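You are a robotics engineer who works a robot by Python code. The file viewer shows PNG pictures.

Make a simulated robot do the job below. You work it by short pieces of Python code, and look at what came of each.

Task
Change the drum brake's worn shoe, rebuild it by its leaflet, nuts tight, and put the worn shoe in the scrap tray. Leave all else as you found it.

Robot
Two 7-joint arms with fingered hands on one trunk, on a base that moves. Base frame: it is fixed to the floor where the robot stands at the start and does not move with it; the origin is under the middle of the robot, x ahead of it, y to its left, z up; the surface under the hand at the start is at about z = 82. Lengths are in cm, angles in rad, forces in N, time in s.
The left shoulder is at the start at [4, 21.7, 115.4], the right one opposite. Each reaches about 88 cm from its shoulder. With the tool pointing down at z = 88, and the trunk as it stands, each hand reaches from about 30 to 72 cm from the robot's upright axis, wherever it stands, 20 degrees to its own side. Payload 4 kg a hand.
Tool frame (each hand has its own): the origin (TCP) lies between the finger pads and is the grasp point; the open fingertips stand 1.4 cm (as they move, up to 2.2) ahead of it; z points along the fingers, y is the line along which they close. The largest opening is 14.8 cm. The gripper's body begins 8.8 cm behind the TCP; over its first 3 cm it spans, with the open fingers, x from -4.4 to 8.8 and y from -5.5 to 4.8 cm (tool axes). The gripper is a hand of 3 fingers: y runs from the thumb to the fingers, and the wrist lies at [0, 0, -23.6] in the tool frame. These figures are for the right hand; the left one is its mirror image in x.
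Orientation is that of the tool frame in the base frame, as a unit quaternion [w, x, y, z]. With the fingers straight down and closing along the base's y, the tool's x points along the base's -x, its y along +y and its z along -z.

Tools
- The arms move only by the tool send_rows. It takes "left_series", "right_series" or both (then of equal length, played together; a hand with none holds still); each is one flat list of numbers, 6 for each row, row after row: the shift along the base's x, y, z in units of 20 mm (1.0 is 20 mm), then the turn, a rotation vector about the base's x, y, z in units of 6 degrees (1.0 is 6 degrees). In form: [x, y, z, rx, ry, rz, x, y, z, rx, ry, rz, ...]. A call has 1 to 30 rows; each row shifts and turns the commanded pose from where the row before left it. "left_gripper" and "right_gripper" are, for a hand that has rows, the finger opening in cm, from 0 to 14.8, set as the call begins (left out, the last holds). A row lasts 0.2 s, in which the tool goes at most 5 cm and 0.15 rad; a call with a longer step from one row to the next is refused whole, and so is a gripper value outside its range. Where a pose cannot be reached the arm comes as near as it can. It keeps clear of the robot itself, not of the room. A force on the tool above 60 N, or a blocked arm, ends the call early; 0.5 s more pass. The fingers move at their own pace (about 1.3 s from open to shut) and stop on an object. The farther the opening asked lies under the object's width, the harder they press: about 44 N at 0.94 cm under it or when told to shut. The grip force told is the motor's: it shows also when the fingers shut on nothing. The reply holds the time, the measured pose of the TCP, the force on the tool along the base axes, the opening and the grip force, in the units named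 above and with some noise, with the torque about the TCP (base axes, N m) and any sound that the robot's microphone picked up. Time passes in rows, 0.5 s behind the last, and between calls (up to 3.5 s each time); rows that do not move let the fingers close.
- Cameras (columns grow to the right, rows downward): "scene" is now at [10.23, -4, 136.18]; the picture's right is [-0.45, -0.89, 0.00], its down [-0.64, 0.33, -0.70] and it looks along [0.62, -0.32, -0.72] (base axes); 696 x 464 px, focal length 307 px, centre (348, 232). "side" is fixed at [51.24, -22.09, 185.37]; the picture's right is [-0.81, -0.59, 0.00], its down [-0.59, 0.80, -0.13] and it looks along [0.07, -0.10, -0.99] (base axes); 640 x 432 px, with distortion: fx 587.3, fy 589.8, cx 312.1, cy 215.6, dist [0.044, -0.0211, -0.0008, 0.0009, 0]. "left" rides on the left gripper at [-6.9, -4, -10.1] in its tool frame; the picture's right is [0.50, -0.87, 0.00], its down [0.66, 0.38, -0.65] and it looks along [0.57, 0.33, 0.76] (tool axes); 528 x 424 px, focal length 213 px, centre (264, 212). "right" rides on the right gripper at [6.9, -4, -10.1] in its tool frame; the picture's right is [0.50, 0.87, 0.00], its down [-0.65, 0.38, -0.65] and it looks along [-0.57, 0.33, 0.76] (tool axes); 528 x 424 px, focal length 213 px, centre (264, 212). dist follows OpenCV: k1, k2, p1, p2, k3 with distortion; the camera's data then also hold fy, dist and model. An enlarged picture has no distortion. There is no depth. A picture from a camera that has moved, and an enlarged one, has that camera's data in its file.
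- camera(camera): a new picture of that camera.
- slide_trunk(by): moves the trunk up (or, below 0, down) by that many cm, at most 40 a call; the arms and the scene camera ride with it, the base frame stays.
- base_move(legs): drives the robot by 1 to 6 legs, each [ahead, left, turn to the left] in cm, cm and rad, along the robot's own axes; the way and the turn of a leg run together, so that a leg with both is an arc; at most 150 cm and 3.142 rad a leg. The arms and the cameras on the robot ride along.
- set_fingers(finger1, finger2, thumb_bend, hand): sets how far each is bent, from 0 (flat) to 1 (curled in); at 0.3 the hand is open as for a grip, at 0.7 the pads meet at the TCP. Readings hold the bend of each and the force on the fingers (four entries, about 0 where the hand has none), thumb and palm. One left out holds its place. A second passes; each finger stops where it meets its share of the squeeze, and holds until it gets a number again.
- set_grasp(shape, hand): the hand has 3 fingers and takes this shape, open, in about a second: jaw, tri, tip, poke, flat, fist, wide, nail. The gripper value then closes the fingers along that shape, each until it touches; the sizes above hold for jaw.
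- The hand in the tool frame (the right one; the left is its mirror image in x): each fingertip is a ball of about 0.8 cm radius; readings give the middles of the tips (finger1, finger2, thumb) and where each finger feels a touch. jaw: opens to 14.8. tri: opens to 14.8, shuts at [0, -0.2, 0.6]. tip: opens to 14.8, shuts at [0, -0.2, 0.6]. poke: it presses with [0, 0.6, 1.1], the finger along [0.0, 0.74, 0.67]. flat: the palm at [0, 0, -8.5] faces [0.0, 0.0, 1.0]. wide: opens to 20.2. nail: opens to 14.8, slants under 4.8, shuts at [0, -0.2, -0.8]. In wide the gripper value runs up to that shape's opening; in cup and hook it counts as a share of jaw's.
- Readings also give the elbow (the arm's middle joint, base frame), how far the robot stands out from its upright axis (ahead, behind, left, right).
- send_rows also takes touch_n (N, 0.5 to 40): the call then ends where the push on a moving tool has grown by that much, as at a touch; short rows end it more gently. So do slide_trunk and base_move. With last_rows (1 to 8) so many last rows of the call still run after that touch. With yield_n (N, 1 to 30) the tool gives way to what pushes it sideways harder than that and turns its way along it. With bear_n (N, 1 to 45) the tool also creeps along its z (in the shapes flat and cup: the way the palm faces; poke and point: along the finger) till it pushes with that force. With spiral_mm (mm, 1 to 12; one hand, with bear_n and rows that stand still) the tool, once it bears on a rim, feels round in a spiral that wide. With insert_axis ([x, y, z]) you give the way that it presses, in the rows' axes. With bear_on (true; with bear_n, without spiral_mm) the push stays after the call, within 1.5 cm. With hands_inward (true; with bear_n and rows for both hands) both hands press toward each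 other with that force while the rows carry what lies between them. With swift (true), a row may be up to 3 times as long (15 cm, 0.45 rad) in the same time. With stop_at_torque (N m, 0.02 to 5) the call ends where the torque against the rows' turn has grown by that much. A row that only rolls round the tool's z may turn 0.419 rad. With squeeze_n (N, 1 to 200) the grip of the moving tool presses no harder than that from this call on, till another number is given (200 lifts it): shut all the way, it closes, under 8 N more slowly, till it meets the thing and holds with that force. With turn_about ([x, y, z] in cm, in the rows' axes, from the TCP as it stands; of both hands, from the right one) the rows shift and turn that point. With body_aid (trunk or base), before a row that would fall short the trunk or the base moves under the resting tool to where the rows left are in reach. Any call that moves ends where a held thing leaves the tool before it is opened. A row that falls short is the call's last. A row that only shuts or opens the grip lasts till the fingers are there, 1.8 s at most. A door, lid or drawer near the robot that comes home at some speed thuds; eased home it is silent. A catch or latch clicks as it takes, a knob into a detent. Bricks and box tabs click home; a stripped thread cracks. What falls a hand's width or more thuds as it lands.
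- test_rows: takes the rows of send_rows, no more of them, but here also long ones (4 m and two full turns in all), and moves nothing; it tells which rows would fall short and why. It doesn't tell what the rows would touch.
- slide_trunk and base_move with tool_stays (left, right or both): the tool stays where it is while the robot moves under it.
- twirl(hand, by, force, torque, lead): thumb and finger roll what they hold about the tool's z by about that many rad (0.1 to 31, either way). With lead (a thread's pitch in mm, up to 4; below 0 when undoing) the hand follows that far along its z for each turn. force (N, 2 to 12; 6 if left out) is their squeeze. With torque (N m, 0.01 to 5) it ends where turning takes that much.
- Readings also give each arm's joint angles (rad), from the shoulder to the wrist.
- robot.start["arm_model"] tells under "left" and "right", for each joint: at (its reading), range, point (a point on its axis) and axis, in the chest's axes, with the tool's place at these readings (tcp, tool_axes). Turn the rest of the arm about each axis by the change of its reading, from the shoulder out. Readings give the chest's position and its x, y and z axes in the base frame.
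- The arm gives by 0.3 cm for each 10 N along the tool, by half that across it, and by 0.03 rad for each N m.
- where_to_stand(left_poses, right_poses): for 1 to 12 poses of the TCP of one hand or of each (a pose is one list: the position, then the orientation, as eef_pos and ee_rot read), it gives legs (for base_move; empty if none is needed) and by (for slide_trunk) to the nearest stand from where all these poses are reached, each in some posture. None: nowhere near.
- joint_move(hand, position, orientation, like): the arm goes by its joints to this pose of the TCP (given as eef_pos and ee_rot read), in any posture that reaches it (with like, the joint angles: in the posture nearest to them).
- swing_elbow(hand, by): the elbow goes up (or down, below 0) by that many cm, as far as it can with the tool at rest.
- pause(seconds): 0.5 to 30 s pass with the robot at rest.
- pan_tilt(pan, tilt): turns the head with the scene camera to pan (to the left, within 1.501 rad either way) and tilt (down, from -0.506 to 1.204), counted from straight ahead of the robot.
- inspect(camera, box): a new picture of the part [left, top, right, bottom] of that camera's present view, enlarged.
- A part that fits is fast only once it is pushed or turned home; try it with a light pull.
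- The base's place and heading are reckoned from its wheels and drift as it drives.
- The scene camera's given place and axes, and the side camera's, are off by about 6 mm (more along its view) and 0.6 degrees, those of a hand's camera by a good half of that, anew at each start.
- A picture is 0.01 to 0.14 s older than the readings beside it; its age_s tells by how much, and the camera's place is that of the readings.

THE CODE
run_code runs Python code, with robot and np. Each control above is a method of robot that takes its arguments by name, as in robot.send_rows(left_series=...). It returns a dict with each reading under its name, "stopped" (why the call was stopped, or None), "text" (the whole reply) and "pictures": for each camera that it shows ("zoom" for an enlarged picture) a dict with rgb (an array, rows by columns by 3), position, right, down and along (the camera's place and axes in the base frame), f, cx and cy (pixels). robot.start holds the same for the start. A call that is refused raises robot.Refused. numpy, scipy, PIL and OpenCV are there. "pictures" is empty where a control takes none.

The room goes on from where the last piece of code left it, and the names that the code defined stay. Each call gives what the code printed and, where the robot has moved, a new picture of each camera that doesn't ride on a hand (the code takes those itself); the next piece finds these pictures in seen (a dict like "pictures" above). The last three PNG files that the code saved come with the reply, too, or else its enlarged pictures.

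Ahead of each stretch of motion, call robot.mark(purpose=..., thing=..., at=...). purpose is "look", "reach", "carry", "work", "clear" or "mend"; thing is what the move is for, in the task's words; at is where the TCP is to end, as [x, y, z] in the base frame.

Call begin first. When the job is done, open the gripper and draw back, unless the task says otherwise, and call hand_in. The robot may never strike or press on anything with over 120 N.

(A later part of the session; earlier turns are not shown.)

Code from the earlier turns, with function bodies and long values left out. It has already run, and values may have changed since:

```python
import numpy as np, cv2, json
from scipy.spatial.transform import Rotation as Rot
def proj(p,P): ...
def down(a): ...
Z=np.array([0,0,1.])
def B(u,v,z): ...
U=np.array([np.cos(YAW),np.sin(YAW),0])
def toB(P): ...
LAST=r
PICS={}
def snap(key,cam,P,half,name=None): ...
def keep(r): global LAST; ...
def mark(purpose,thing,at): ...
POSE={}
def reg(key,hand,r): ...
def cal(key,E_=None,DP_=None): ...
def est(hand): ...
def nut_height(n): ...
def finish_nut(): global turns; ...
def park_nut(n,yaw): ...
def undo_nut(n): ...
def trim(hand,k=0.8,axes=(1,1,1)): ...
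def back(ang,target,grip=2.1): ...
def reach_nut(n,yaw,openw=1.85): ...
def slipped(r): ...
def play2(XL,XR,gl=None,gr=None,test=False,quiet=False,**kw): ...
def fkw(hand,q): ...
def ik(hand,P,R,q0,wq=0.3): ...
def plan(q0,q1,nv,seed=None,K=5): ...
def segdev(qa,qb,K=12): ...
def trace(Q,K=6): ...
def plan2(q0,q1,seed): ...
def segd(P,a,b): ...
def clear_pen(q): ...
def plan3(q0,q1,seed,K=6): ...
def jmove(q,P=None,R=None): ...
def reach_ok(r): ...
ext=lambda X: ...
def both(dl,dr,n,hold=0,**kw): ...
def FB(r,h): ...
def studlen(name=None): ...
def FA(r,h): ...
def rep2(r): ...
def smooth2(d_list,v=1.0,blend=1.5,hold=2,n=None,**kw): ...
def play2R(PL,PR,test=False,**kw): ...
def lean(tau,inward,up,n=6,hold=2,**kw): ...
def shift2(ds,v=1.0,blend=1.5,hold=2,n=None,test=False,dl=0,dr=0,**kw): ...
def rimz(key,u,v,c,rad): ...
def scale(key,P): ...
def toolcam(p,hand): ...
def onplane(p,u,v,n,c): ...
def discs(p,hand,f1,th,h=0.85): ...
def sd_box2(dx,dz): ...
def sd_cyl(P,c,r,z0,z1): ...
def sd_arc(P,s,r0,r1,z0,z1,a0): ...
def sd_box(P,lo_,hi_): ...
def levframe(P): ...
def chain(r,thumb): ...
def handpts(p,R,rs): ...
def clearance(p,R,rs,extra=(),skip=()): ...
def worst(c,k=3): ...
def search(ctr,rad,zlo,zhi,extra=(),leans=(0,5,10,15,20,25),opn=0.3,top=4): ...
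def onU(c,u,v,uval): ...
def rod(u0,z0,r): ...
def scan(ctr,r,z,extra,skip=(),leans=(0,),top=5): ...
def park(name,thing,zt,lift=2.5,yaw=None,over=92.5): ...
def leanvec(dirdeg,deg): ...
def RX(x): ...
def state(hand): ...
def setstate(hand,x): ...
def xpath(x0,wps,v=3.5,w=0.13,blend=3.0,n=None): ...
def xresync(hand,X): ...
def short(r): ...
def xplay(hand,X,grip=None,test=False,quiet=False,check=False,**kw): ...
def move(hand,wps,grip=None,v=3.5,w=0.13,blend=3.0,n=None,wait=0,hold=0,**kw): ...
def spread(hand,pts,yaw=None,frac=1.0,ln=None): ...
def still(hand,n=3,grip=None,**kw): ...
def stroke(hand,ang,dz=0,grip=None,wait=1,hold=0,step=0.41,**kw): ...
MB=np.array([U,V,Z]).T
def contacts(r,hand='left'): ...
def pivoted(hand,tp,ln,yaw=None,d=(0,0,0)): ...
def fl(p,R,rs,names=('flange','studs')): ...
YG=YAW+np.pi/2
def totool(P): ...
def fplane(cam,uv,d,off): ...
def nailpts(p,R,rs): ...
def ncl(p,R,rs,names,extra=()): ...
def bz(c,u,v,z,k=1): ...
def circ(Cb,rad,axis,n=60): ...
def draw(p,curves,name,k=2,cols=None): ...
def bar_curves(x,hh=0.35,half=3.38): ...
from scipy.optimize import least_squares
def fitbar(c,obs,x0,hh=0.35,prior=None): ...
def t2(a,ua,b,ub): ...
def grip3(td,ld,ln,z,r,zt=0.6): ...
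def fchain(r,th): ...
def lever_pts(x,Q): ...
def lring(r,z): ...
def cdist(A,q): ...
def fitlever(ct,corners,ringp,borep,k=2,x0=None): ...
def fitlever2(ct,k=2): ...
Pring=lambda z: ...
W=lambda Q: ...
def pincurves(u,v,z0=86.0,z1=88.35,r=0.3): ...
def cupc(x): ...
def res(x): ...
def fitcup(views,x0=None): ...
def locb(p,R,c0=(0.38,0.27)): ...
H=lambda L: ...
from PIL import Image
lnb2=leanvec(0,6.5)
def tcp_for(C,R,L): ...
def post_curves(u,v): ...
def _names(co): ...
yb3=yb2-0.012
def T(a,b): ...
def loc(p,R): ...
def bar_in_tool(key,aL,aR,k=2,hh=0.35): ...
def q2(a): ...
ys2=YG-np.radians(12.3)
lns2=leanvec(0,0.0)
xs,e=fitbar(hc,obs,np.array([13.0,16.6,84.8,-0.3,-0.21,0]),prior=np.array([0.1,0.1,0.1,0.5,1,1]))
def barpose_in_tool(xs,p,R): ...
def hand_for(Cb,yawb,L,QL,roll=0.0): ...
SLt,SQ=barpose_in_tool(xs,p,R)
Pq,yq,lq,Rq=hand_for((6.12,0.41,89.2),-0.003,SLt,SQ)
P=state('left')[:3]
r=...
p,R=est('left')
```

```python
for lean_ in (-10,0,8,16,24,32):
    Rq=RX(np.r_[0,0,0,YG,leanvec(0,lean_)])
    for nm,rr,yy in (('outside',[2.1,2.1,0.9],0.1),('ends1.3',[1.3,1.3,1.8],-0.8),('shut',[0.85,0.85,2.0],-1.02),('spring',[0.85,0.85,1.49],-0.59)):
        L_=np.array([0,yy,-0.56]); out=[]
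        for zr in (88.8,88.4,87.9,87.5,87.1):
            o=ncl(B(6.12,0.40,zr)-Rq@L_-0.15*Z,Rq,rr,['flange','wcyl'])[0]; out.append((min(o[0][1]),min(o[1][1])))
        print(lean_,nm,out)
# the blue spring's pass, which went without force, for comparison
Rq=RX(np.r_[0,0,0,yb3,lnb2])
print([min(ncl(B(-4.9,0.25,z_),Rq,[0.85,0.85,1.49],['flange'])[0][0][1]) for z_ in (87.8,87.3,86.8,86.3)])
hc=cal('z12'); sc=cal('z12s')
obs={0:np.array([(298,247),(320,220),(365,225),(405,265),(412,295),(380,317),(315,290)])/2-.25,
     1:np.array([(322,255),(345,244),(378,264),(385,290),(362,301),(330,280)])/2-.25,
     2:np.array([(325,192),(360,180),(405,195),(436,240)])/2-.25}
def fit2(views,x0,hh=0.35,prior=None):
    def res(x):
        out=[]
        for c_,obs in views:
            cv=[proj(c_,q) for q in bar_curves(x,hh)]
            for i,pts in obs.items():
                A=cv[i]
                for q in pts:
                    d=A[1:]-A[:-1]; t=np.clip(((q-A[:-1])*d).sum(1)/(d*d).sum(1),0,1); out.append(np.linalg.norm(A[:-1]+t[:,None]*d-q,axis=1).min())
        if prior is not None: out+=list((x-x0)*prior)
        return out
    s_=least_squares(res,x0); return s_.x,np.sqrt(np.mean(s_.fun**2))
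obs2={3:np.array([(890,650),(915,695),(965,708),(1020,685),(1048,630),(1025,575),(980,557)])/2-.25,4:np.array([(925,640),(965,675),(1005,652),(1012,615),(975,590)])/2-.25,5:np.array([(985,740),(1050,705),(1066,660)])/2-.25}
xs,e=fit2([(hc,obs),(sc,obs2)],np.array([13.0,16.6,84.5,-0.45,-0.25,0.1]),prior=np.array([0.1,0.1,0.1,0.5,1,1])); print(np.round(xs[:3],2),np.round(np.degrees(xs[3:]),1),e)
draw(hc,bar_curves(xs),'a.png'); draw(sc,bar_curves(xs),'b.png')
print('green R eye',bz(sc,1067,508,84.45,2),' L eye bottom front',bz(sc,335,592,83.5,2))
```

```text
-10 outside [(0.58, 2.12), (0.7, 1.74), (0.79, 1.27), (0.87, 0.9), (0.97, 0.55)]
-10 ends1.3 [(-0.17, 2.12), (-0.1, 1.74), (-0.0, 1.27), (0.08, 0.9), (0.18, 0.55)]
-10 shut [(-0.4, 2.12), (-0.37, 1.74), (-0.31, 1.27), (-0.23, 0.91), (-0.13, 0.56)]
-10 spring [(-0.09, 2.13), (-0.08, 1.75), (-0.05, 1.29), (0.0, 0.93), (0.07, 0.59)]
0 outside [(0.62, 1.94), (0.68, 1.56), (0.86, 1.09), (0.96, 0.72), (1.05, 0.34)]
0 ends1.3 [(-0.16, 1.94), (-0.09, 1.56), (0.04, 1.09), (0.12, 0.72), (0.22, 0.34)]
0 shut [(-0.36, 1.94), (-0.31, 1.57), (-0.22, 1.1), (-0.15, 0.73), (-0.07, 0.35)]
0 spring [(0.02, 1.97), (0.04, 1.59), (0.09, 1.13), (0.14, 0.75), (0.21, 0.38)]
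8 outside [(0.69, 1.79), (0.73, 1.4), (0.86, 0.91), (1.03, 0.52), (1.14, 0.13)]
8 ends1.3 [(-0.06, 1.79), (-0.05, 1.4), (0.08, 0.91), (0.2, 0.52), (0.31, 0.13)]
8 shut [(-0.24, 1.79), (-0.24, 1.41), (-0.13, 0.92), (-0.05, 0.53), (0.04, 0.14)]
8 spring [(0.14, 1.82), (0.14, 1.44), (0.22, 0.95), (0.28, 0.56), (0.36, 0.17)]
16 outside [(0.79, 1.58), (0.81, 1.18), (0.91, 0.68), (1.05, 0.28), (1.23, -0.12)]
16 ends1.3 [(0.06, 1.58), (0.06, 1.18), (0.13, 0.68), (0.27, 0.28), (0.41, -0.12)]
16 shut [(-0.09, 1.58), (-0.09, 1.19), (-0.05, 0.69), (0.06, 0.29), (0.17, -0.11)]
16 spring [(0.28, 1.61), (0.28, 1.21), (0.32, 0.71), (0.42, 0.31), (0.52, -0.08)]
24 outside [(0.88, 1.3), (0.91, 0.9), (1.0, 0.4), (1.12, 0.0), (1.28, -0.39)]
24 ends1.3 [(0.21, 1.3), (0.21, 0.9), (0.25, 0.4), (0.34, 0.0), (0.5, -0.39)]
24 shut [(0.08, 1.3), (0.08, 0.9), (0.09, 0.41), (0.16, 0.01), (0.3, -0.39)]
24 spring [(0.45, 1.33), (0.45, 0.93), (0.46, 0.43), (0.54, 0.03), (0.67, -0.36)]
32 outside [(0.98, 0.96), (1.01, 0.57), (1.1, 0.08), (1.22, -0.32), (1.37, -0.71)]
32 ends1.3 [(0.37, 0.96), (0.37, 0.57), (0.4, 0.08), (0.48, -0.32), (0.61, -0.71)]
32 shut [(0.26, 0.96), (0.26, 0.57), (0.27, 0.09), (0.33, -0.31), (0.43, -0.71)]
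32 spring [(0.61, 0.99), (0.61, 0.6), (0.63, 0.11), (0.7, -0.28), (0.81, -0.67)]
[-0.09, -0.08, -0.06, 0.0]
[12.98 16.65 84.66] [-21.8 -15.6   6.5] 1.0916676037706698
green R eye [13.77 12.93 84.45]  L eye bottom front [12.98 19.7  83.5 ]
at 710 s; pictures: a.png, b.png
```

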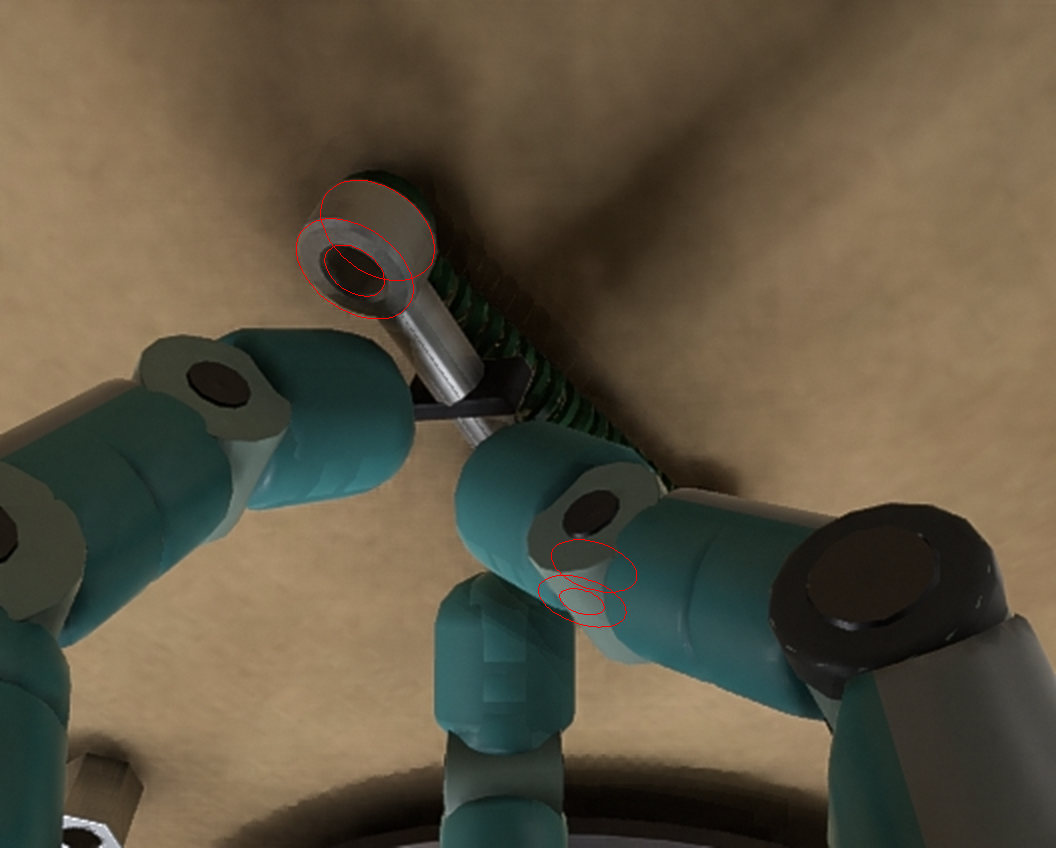

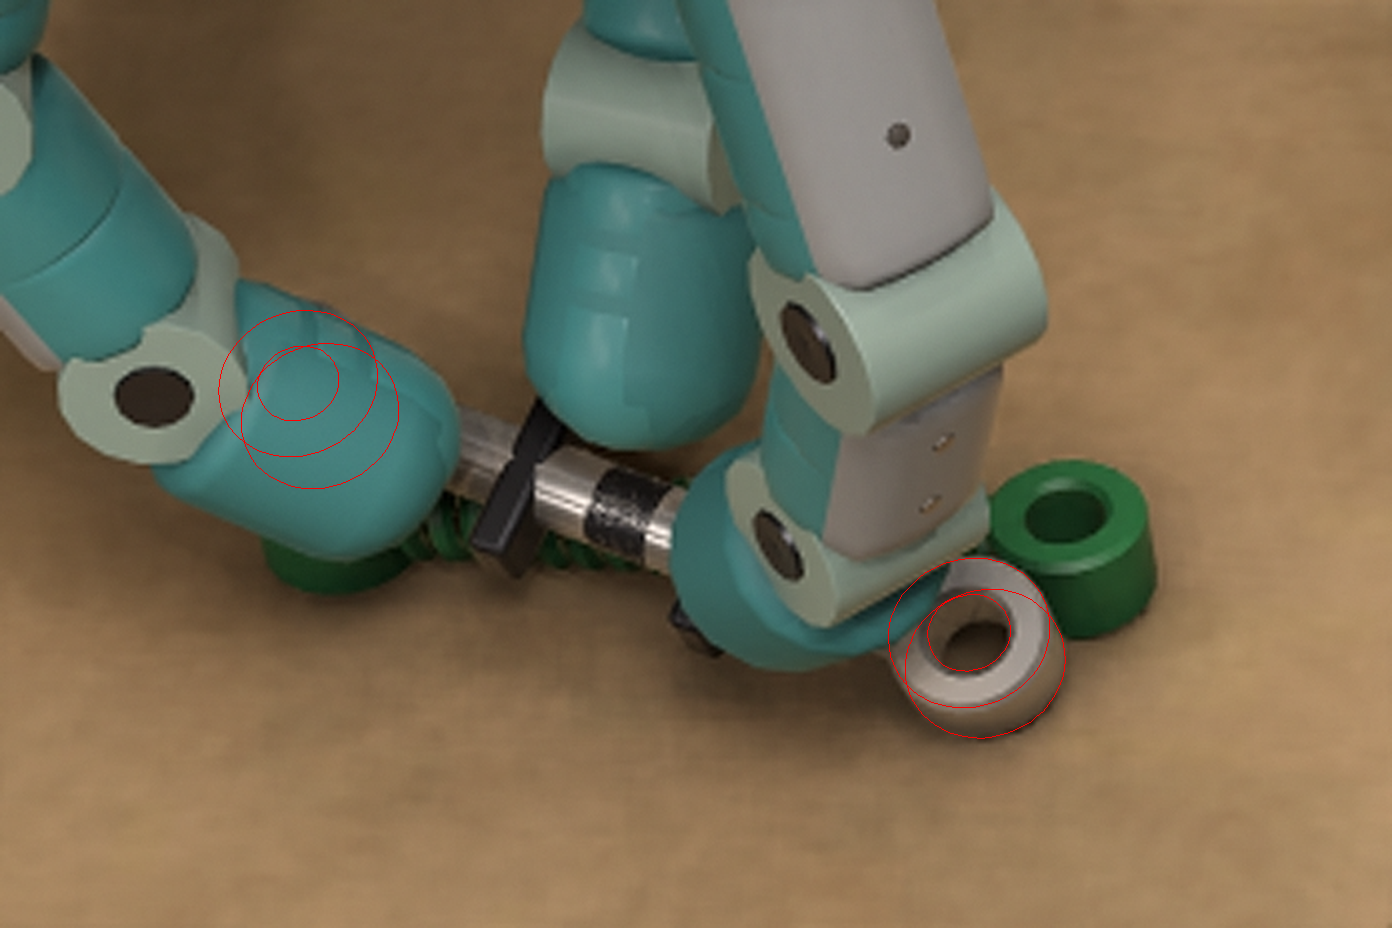

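```python
XS=xs.copy()
def hand_on(xs,L,droll=0.0):
    Q=Rot.from_euler('yxz',[xs[3]+droll,xs[5],xs[4]]).as_matrix(); Rt=MB@Q@MB.T@down(YG)
    f=lambda q:Rot.from_matrix(RX(np.r_[0,0,0,q])@Rt.T).as_rotvec()
    q=least_squares(f,[YG,0,0]).x; return B(*xs[:3])-Rt@np.array(L),q[0],q[1:],Rt
Pg,yg,lg,Rg=hand_on(XS,[0,-0.2,-0.66],np.radians(2))
print(toB(Pg),yg-YG,np.degrees(lg))
for t in ([-1.89,1.09,-0.85],[1.89,1.09,-0.85],[0,-2.18,-0.75],[0,-0.75,-0.9],[3.75,2.17,-1.57]): print(np.round(toB(Pg+Rg@np.array(t)),2))
Pa=Pg-Rg@np.array([0,0,1.7]); print(toB(Pa))
mark('mend','strut',Pg)
P=state('left')[:3]
X=xpath(state('left'),[(P+0.8*Z,ys2,lns2),(Pa+0.9*Z,yg,lg),(Pa,yg,lg)],[0.5,0.6,0.35],0.07,0.4)
rt=xplay('left',X,test=True)
if reach_ok(rt):
    r=xplay('left',X,2.75,squeeze_n=10,touch_n=4,quiet=True)
    contacts(r); p,R=est('left'); print(toB(p),'strut in tool',R.T@(B(*XS[:3])-p),r['left_fingertips'],r['left_shape'])
    snap('z13','left',B(13.0,16.6,84.7),110); reg('z13','left',r)
    snap('z13s','scene',B(13,16.3,85),26); snap('z13d','side',B(13,16.3,84.5),53)
    Image.fromarray(PICS['z13']['rgb']).resize((1056,848)).save('a.png')
    Image.fromarray(PICS['z13s']['rgb']).save('b.png'); Image.fromarray(PICS['z13d']['rgb']).save('c.png')
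```

```text
[13.038 16.715 83.974] -0.2921202777909089 [ -7.215 -19.505]
[12.26 18.83 84.62]
[11.25 15.21 84.19]
[14.72 16.07 85.41]
[13.39 16.49 85.07]
[ 9.53 13.74 84.29]
[12.434 16.695 85.563]
12 every row is in reach
t 713.2 tcp [12.379 16.762 85.49 ] mF [-0.3, 0.6, -0.3] ff [0.0, 0.1, 0.0, 0.1, 0.1, 0.0] bend [0.68, 0.68, 0.56] w 2.75 
   tip [11.646 18.866 86.085] 
   tip [10.684 15.224 85.666] 
   tip [14.195 16.071 86.985] 
[12.432 16.728 85.498] strut in tool [ 0.027 -0.246  0.976] [[-1.9, 1.05, -0.78], [1.89, 1.05, -0.77], [0.04, -2.32, -0.79]] nail
at 713 s; pictures: scene, side, a.png, b.png, c.png
```

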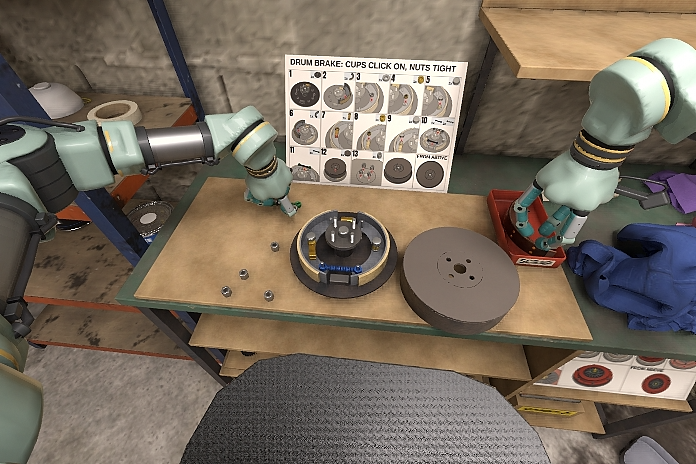

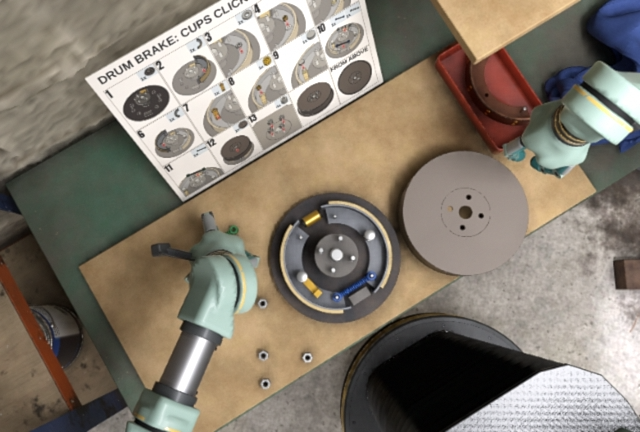

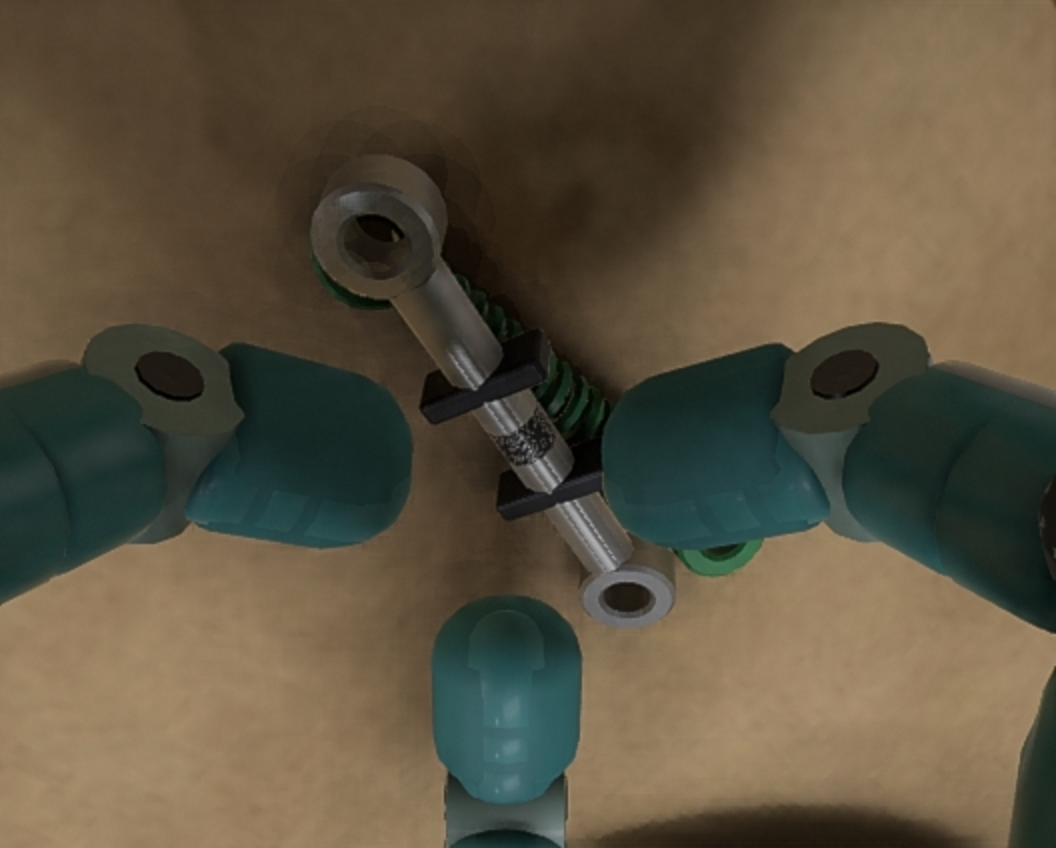

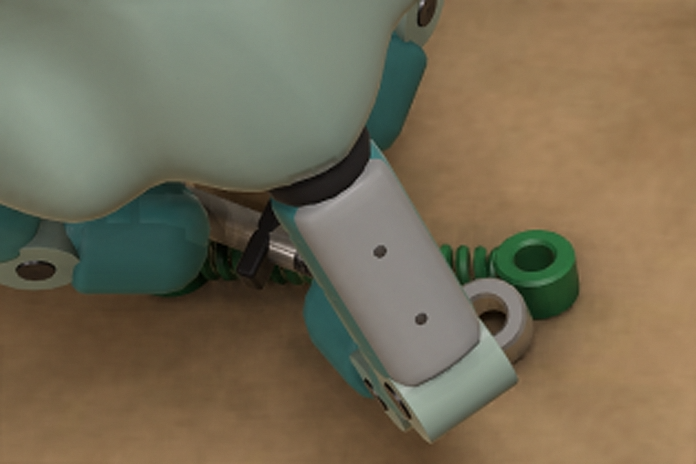

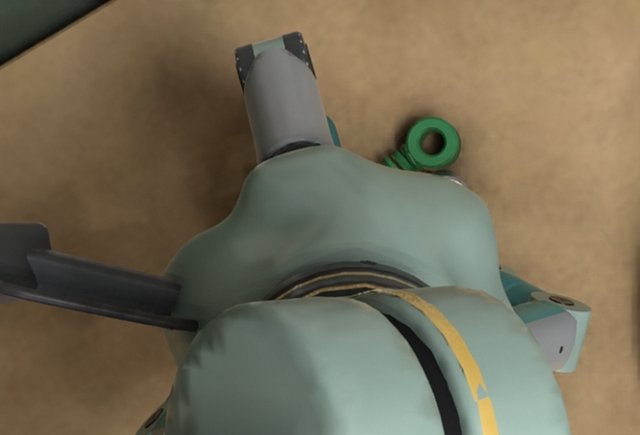

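```python
h13=cal('z13'); _,p,R=POSE['z13']
obs3={0:np.array([(311,232),(325,197),(420,205),(436,250),(420,285),(385,300),(330,280)])/2-.25,1:np.array([(343,240),(375,213),(406,243),(380,278)])/2-.25,
 2:np.array([(345,165),(385,155),(430,175),(446,215)])/2-.25,
 3:np.array([(582,597),(628,627),(674,600),(600,620),(660,618)])/2-.25,4:np.array([(603,597),(627,582),(651,598),(628,612)])/2-.25}
xa,e=fit2([(h13,obs3)],XS,prior=np.array([0.1,0.1,0.1,0.5,1,1])); print(np.round(xa[:3],2),np.round(np.degrees(xa[3:]),1),e)
xb,e=fit2([(h13,obs3),(cal('z12'),obs),(cal('z12s'),obs2)],XS,prior=np.array([0.1,0.1,0.1,0.5,1,1])); print(np.round(xb[:3],2),np.round(np.degrees(xb[3:]),1),e)
for x_ in (xa,xb):
    L_,Q_=barpose_in_tool(x_,p,R); print(np.round(L_,2),np.round(Q_,2))
draw(h13,bar_curves(xb),'a.png')
```

```text
[13.03 16.72 84.56] [-24.3 -14.4   8.8] 0.7585350259244639
[13.05 16.71 84.61] [-22.3 -14.4   8.2] 1.5843413922229217
[-0.04 -0.24  1.09] [[ 0.01 -1.    0.04]
 [-1.   -0.01  0.09]
 [-0.09 -0.04 -1.  ]]
[-0.04 -0.28  1.05] [[ 0.01 -1.    0.03]
 [-1.   -0.    0.05]
 [-0.05 -0.03 -1.  ]]
at 713 s; pictures: a.png
```

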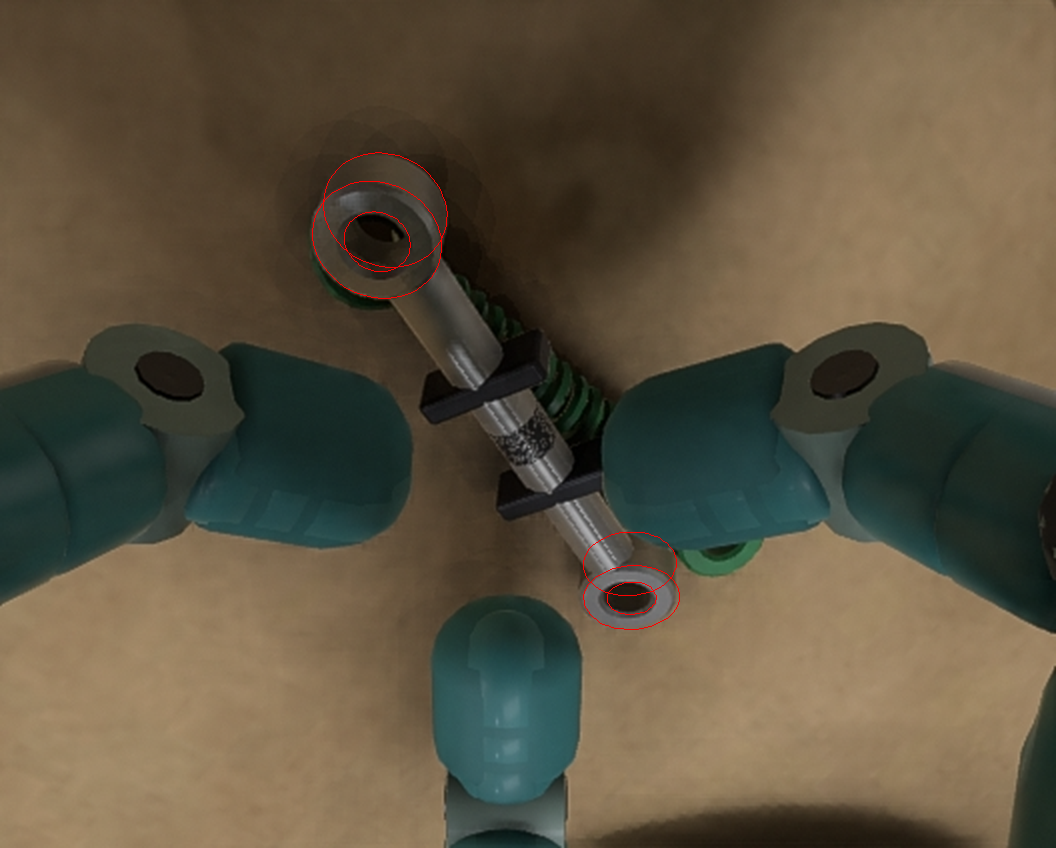

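```python
XS=(xa+xb)/2
P=state('left')[:3]+R@np.array([-0.04,0.0,1.66])
mark('reach','strut',P)
r=move('left',[(P,yg,lg)],v=0.4,touch_n=2.5,squeeze_n=6,quiet=True)
contacts(r); p,R=est('left'); print(toB(p),'strut in tool',R.T@(B(*XS[:3])-p),r['left_fingertips'])
snap('z14','left',B(13.0,16.6,84.7),110); reg('z14','left',r)
Image.fromarray(PICS['z14']['rgb']).resize((1056,848)).save('a.png')
draw(cal('z14'),bar_curves(XS),'b.png')
```

```text
t 715.0 tcp [12.907 16.739 83.88 ] mF [-0.5, 0.6, 0.7] ff [0.0, 0.1, 0.1, 0.0, 0.1, 0.0] bend [0.68, 0.68, 0.56] w 2.79 
   tip [12.174 18.844 84.475] 
   tip [11.212 15.202 84.056] 
   tip [14.722 16.048 85.375] 
[12.978 16.759 83.882] strut in tool [-0.047 -0.297 -0.637] [[-1.9, 1.05, -0.78], [1.89, 1.05, -0.77], [0.04, -2.32, -0.79]]
at 715 s; pictures: scene, side, a.png, b.png
```

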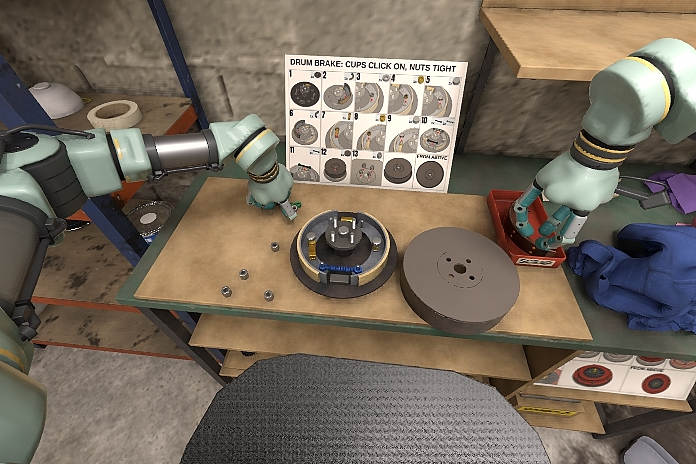

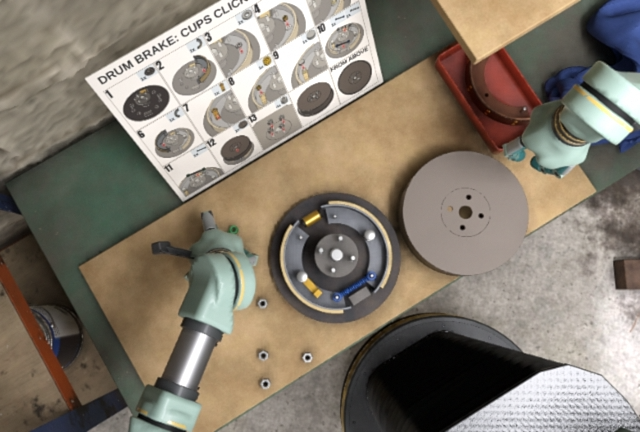

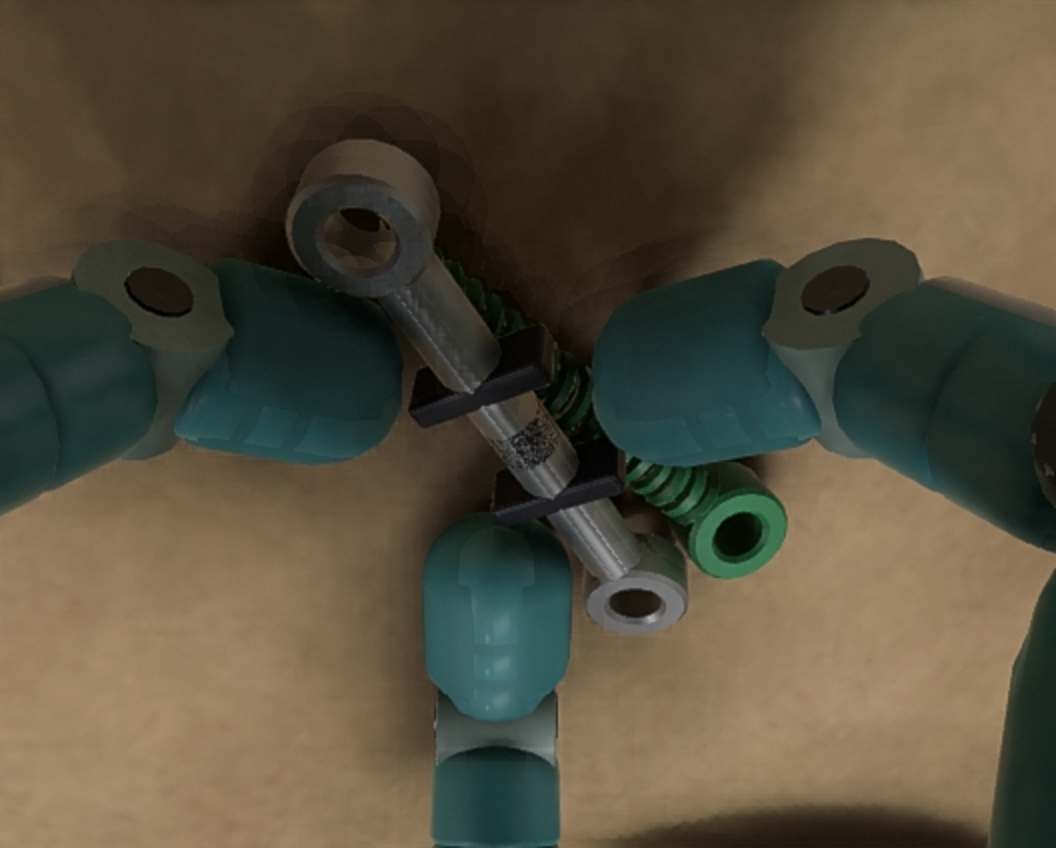

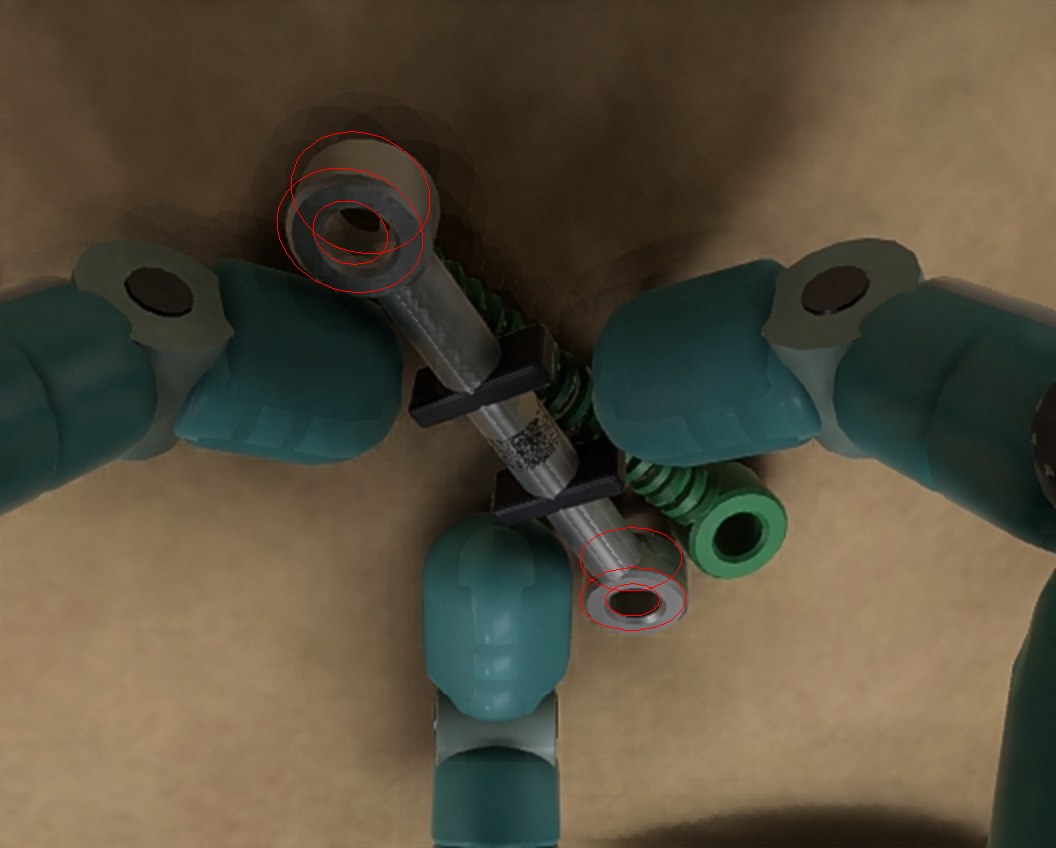

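```python
r=keep(robot.set_fingers(thumb_bend=0.85,hand='left'))
contacts(r); print(r['left_fingertips'],r.get('left_touch'))
snap('z15','left',B(13.0,16.6,84.7),110); reg('z15','left',r)
snap('z15s','scene',B(13,16.3,85),26)
Image.fromarray(PICS['z15']['rgb']).resize((1056,848)).save('a.png'); Image.fromarray(PICS['z15s']['rgb']).save('b.png')
```

```text
t 716.4 tcp [12.928 16.715 83.91 ] mF [0.17, -0.07, 0.32] ff [1.7, 1.7, 0.0, 0.0, 3.5, 0.0] bend [0.67, 0.67, 0.63] w 1.25 
   tip [12.042 18.813 84.46 ] touch [12.526 18.581 84.548] dir [ 0.484 -0.232  0.088] below -9
   tip [11.069 15.237 84.037] touch [11.667 15.324 84.077] dir [0.599 0.087 0.039] below -4
   tip [13.287 16.517 85.104] touch [13.026 16.593 84.391] dir [-0.261  0.077 -0.712] below 69
[[-1.85, 1.2, -0.79], [1.88, 1.23, -0.78], [-0.03, -0.77, -1.0]] [[-1.76, 0.67, -0.71], [1.64, 0.7, -0.61], [0.04, -0.28, -0.42]]
at 716 s; pictures: scene, side, a.png, b.png
```

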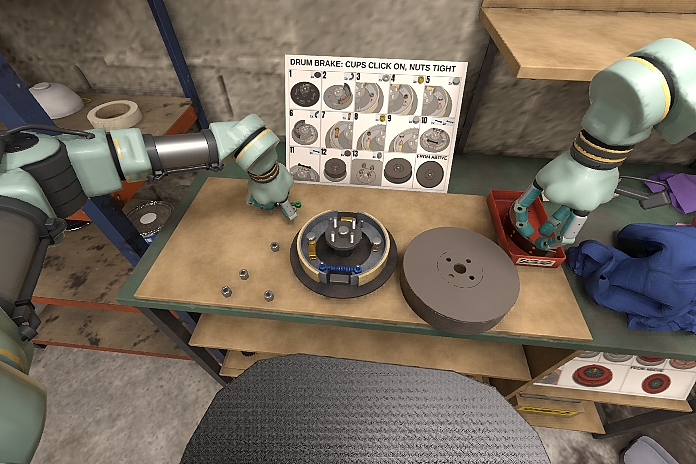

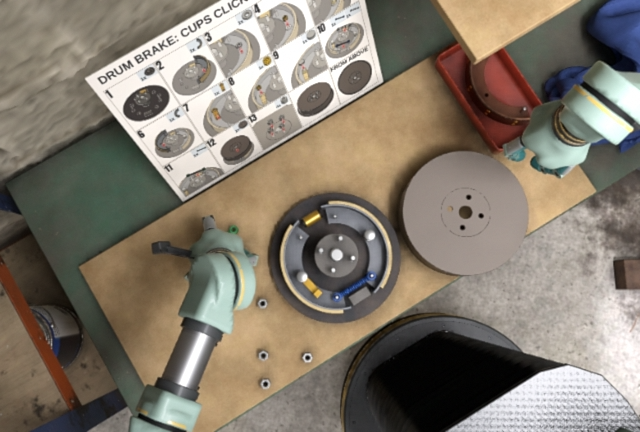

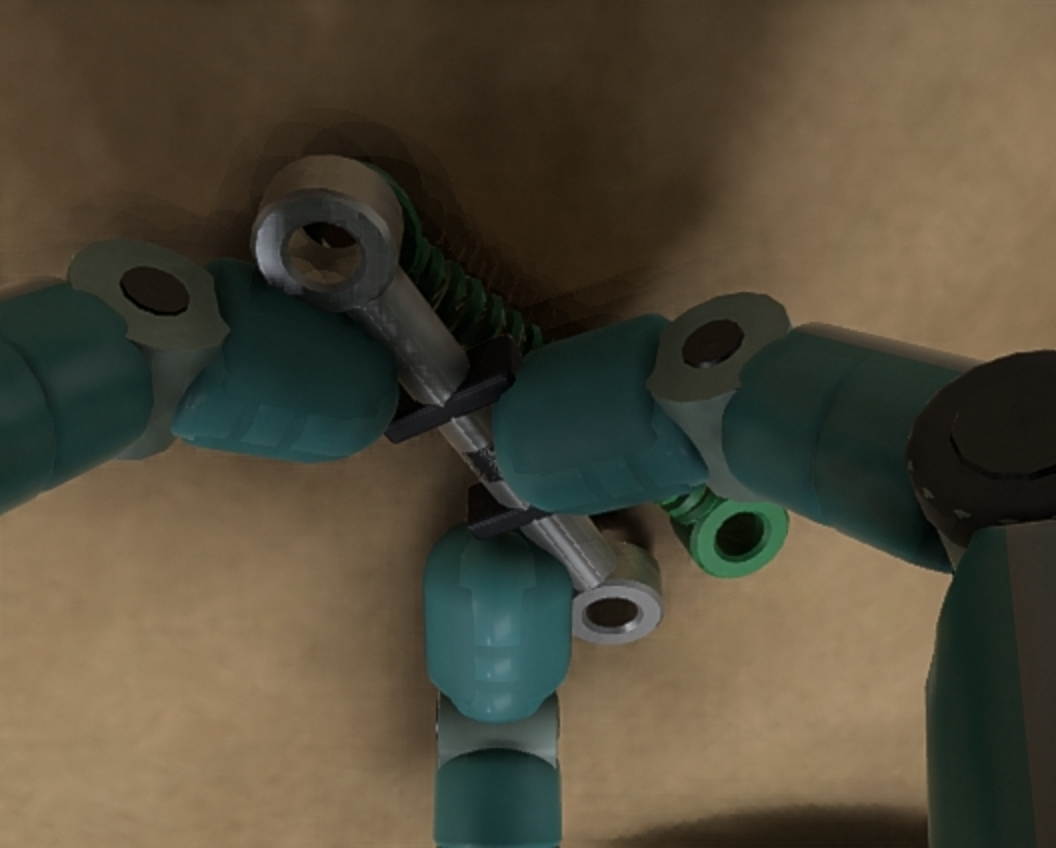

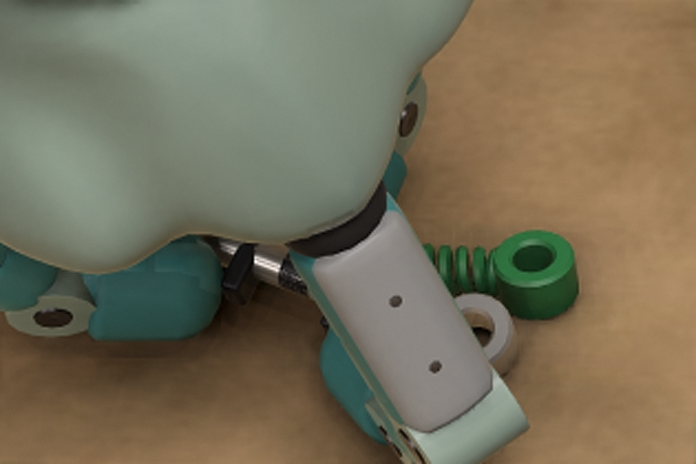

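```python
P=state('left')[:3]
mark('carry','strut',P+2.4*Z)
r=move('left',[(P+0.9*Z-0.2*U,yg,lg),(P+2.4*Z-0.4*U,yg+0.12,0.45*lg)],v=[0.4,0.6],w=0.06,blend=0.4,quiet=True)
contacts(r); print(r['left_fingertips'],r.get('left_touch'))
p,R=est('left')
snap('z16','left',p+R@np.array([0,0.2,-0.6]),110); reg('z16','left',r)
snap('z16s','scene',p,26)
Image.fromarray(PICS['z16']['rgb']).resize((1056,848)).save('a.png'); Image.fromarray(PICS['z16s']['rgb']).save('b.png')
```

```text
t 718.6 tcp [12.747 16.707 86.41 ] mF [0.4, -0.7, 0.1] ff [2.4, 2.3, 0.0, 0.0, 4.3, 0.0] bend [0.67, 0.67, 0.64] w 1.26 
   tip [11.762 18.724 87.078] touch [12.214 18.615 86.883] dir [ 0.452 -0.109 -0.195] below 23
   tip [11.017 15.039 86.939] touch [11.579 15.009 86.853] dir [ 0.562 -0.03  -0.087] below 9
   tip [13.219 16.599 87.513] touch [12.782 16.625 86.839] dir [-0.438  0.026 -0.673] below 57
[[-1.85, 1.2, -0.79], [1.91, 1.33, -0.8], [-0.01, -0.64, -1.02]] [[-1.81, 0.77, -0.53], [1.85, 0.79, -0.63], [0.06, -0.11, -0.42]]
at 719 s; pictures: scene, side, a.png, b.png
```

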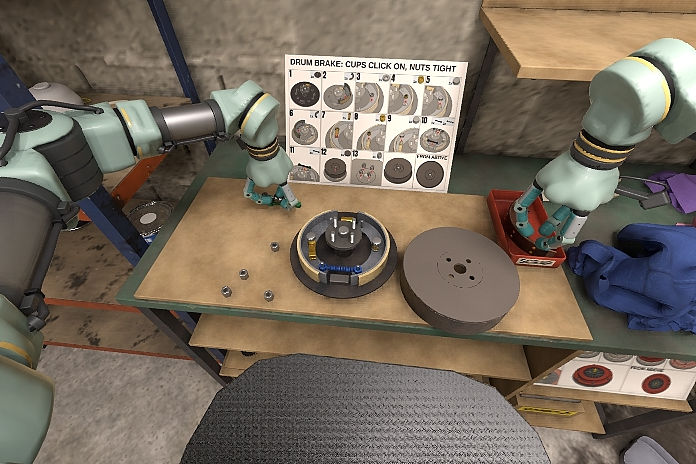

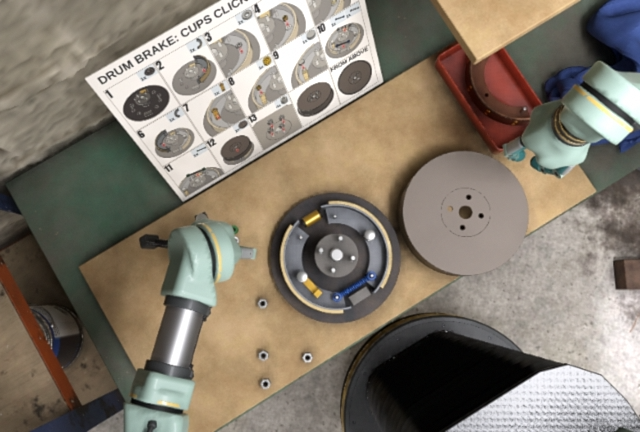

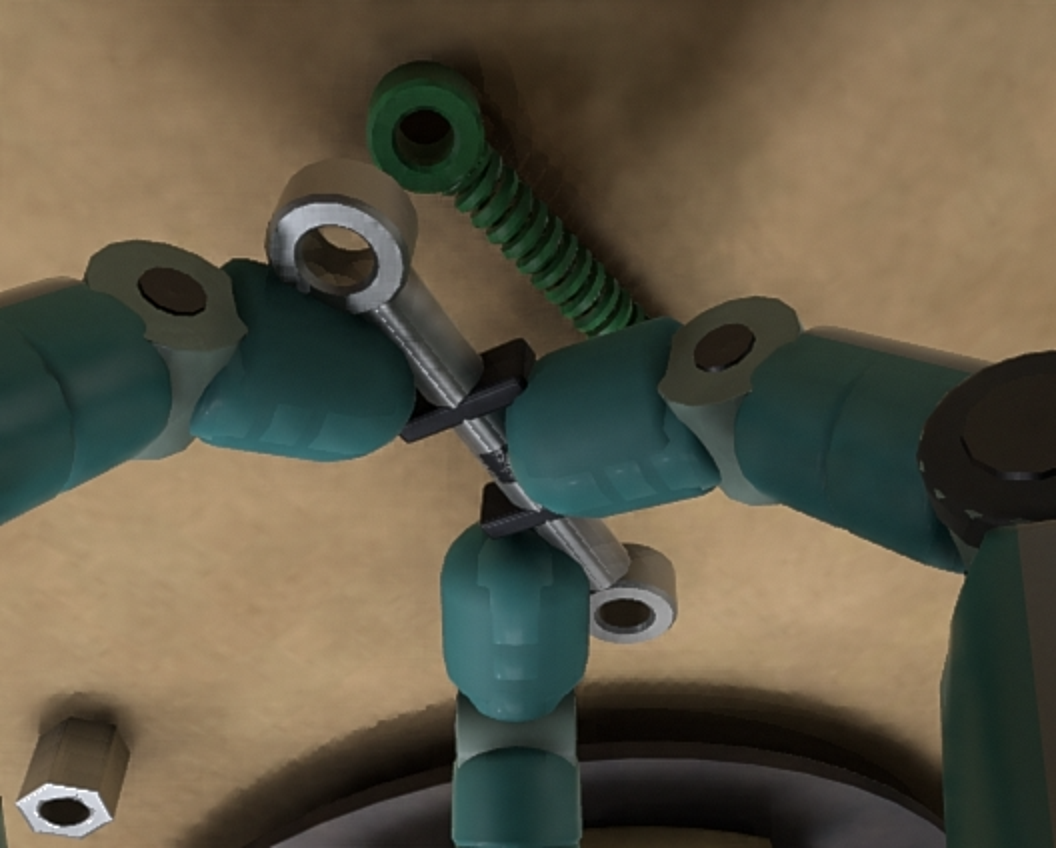

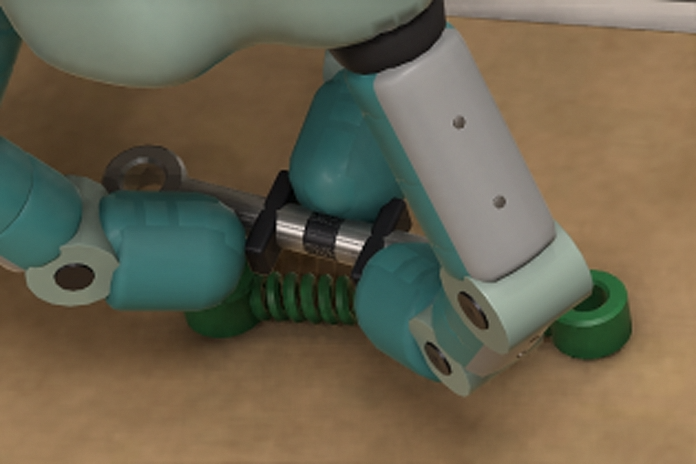

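```python
h16=cal('z16'); s16=cal('z16s'); _,p,R=POSE['z16']
o16={0:np.array([(268,238),(290,203),(335,195),(385,218),(410,265),(395,300),(365,311)])/2-.25,1:np.array([(296,252),(330,225),(376,255),(370,282),(345,293),(308,280)])/2-.25,
 2:np.array([(295,172),(340,158),(390,175),(416,220)])/2-.25,3:np.array([(672,612),(630,641),(592,632),(640,587)])/2-.25,4:np.array([(597,613),(622,599),(649,612),(625,628)])/2-.25,5:np.array([(640,545),(675,570)])/2-.25}
os16={0:np.array([(104,178),(145,145),(185,172)]),1:np.array([(124,178),(147,159),(168,176)])}
x0=np.r_[toB(p+R@np.array([0,0.3,-0.6])),-0.25,-0.15,0.08]
xa,e=fit2([(h16,o16)],x0,prior=np.array([0.1,0.1,0.1,0.5,1,1])); print(np.round(xa[:3],2),np.round(np.degrees(xa[3:]),1),e)
xb,e=fit2([(h16,o16),(s16,os16)],x0,prior=np.array([0.1,0.1,0.1,0.5,1,1])); print(np.round(xb[:3],2),np.round(np.degrees(xb[3:]),1),e)
for x_ in (xa,xb):
    L_,Q_=barpose_in_tool(x_,p,R); print(np.round(L_,2),np.round(Q_,2))
SLt,SQ=barpose_in_tool((xa+xb)/2,p,R)
Pq,yq,lq,Rq=hand_for((6.12,0.41,89.3),-0.003,SLt,SQ); print(toB(Pq),yq-YG,np.degrees(lq),np.degrees(Rot.from_matrix(MB.T@Rq@down(yq).T@MB).as_rotvec()))
for zr in (91,90,89.2,88.4,87.8,87.4,87.1,86.8):
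    print(zr,ncl(hand_for((6.12,0.41,zr),-0.003,SLt,SQ)[0]-0.15*Z,Rq,[2.2,2.3,0.64],['flange','studs','wcyl','posts'])[0])
draw(h16,bar_curves(xb),'a.png')
```

```text
[12.34 16.92 87.14] [-12.8 -10.3   5.5] 1.0889287179403844
[12.27 16.85 86.99] [-12.1  -9.7   4.1] 1.6018491768289536
[-0.1   0.21 -0.8 ] [[ 0.03 -1.    0.06]
 [-1.   -0.02  0.08]
 [-0.08 -0.06 -1.  ]]
[-0.03  0.29 -0.66] [[ 0.01 -1.    0.04]
 [-1.   -0.01  0.06]
 [-0.06 -0.04 -1.  ]]
[ 6.318  0.315 88.557] 0.016097218095818322 [-0.997  4.716] [-2.703  3.991  0.   ]
91 [('flange', [1.08, 1.22, 2.32]), ('studs', [1.43, 1.51, 3.86]), ('wcyl', [4.63, 4.79, 3.87]), ('posts', [2.74, 2.84, 3.6])]
90 [('flange', [0.77, 0.86, 2.21]), ('studs', [1.43, 1.51, 3.86]), ('wcyl', [3.77, 3.91, 2.9]), ('posts', [1.87, 1.93, 2.97])]
89.2 [('flange', [0.77, 0.83, 2.23]), ('studs', [1.43, 1.51, 3.92]), ('wcyl', [3.12, 3.25, 2.13]), ('posts', [1.23, 1.26, 2.61])]
88.4 [('flange', [0.9, 0.9, 2.42]), ('studs', [1.6, 1.59, 4.11]), ('wcyl', [2.52, 2.64, 1.37]), ('posts', [0.71, 0.7, 2.4])]
87.8 [('flange', [1.15, 1.09, 2.68]), ('studs', [1.81, 1.77, 4.33]), ('wcyl', [2.12, 2.22, 0.8]), ('posts', [0.48, 0.41, 2.36])]
87.4 [('flange', [1.26, 1.22, 2.89]), ('studs', [1.94, 1.87, 4.51]), ('wcyl', [1.88, 1.97, 0.41]), ('posts', [0.45, 0.33, 2.36])]
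87.1 [('flange', [1.36, 1.29, 3.07]), ('studs', [2.06, 1.95, 4.66]), ('wcyl', [1.73, 1.81, 0.12]), ('posts', [0.45, 0.33, 2.36])]
86.8 [('flange', [1.45, 1.37, 3.27]), ('studs', [2.16, 1.96, 4.82]), ('wcyl', [1.59, 1.66, -0.16]), ('posts', [0.45, 0.33, 2.36])]
at 719 s; pictures: a.png
```

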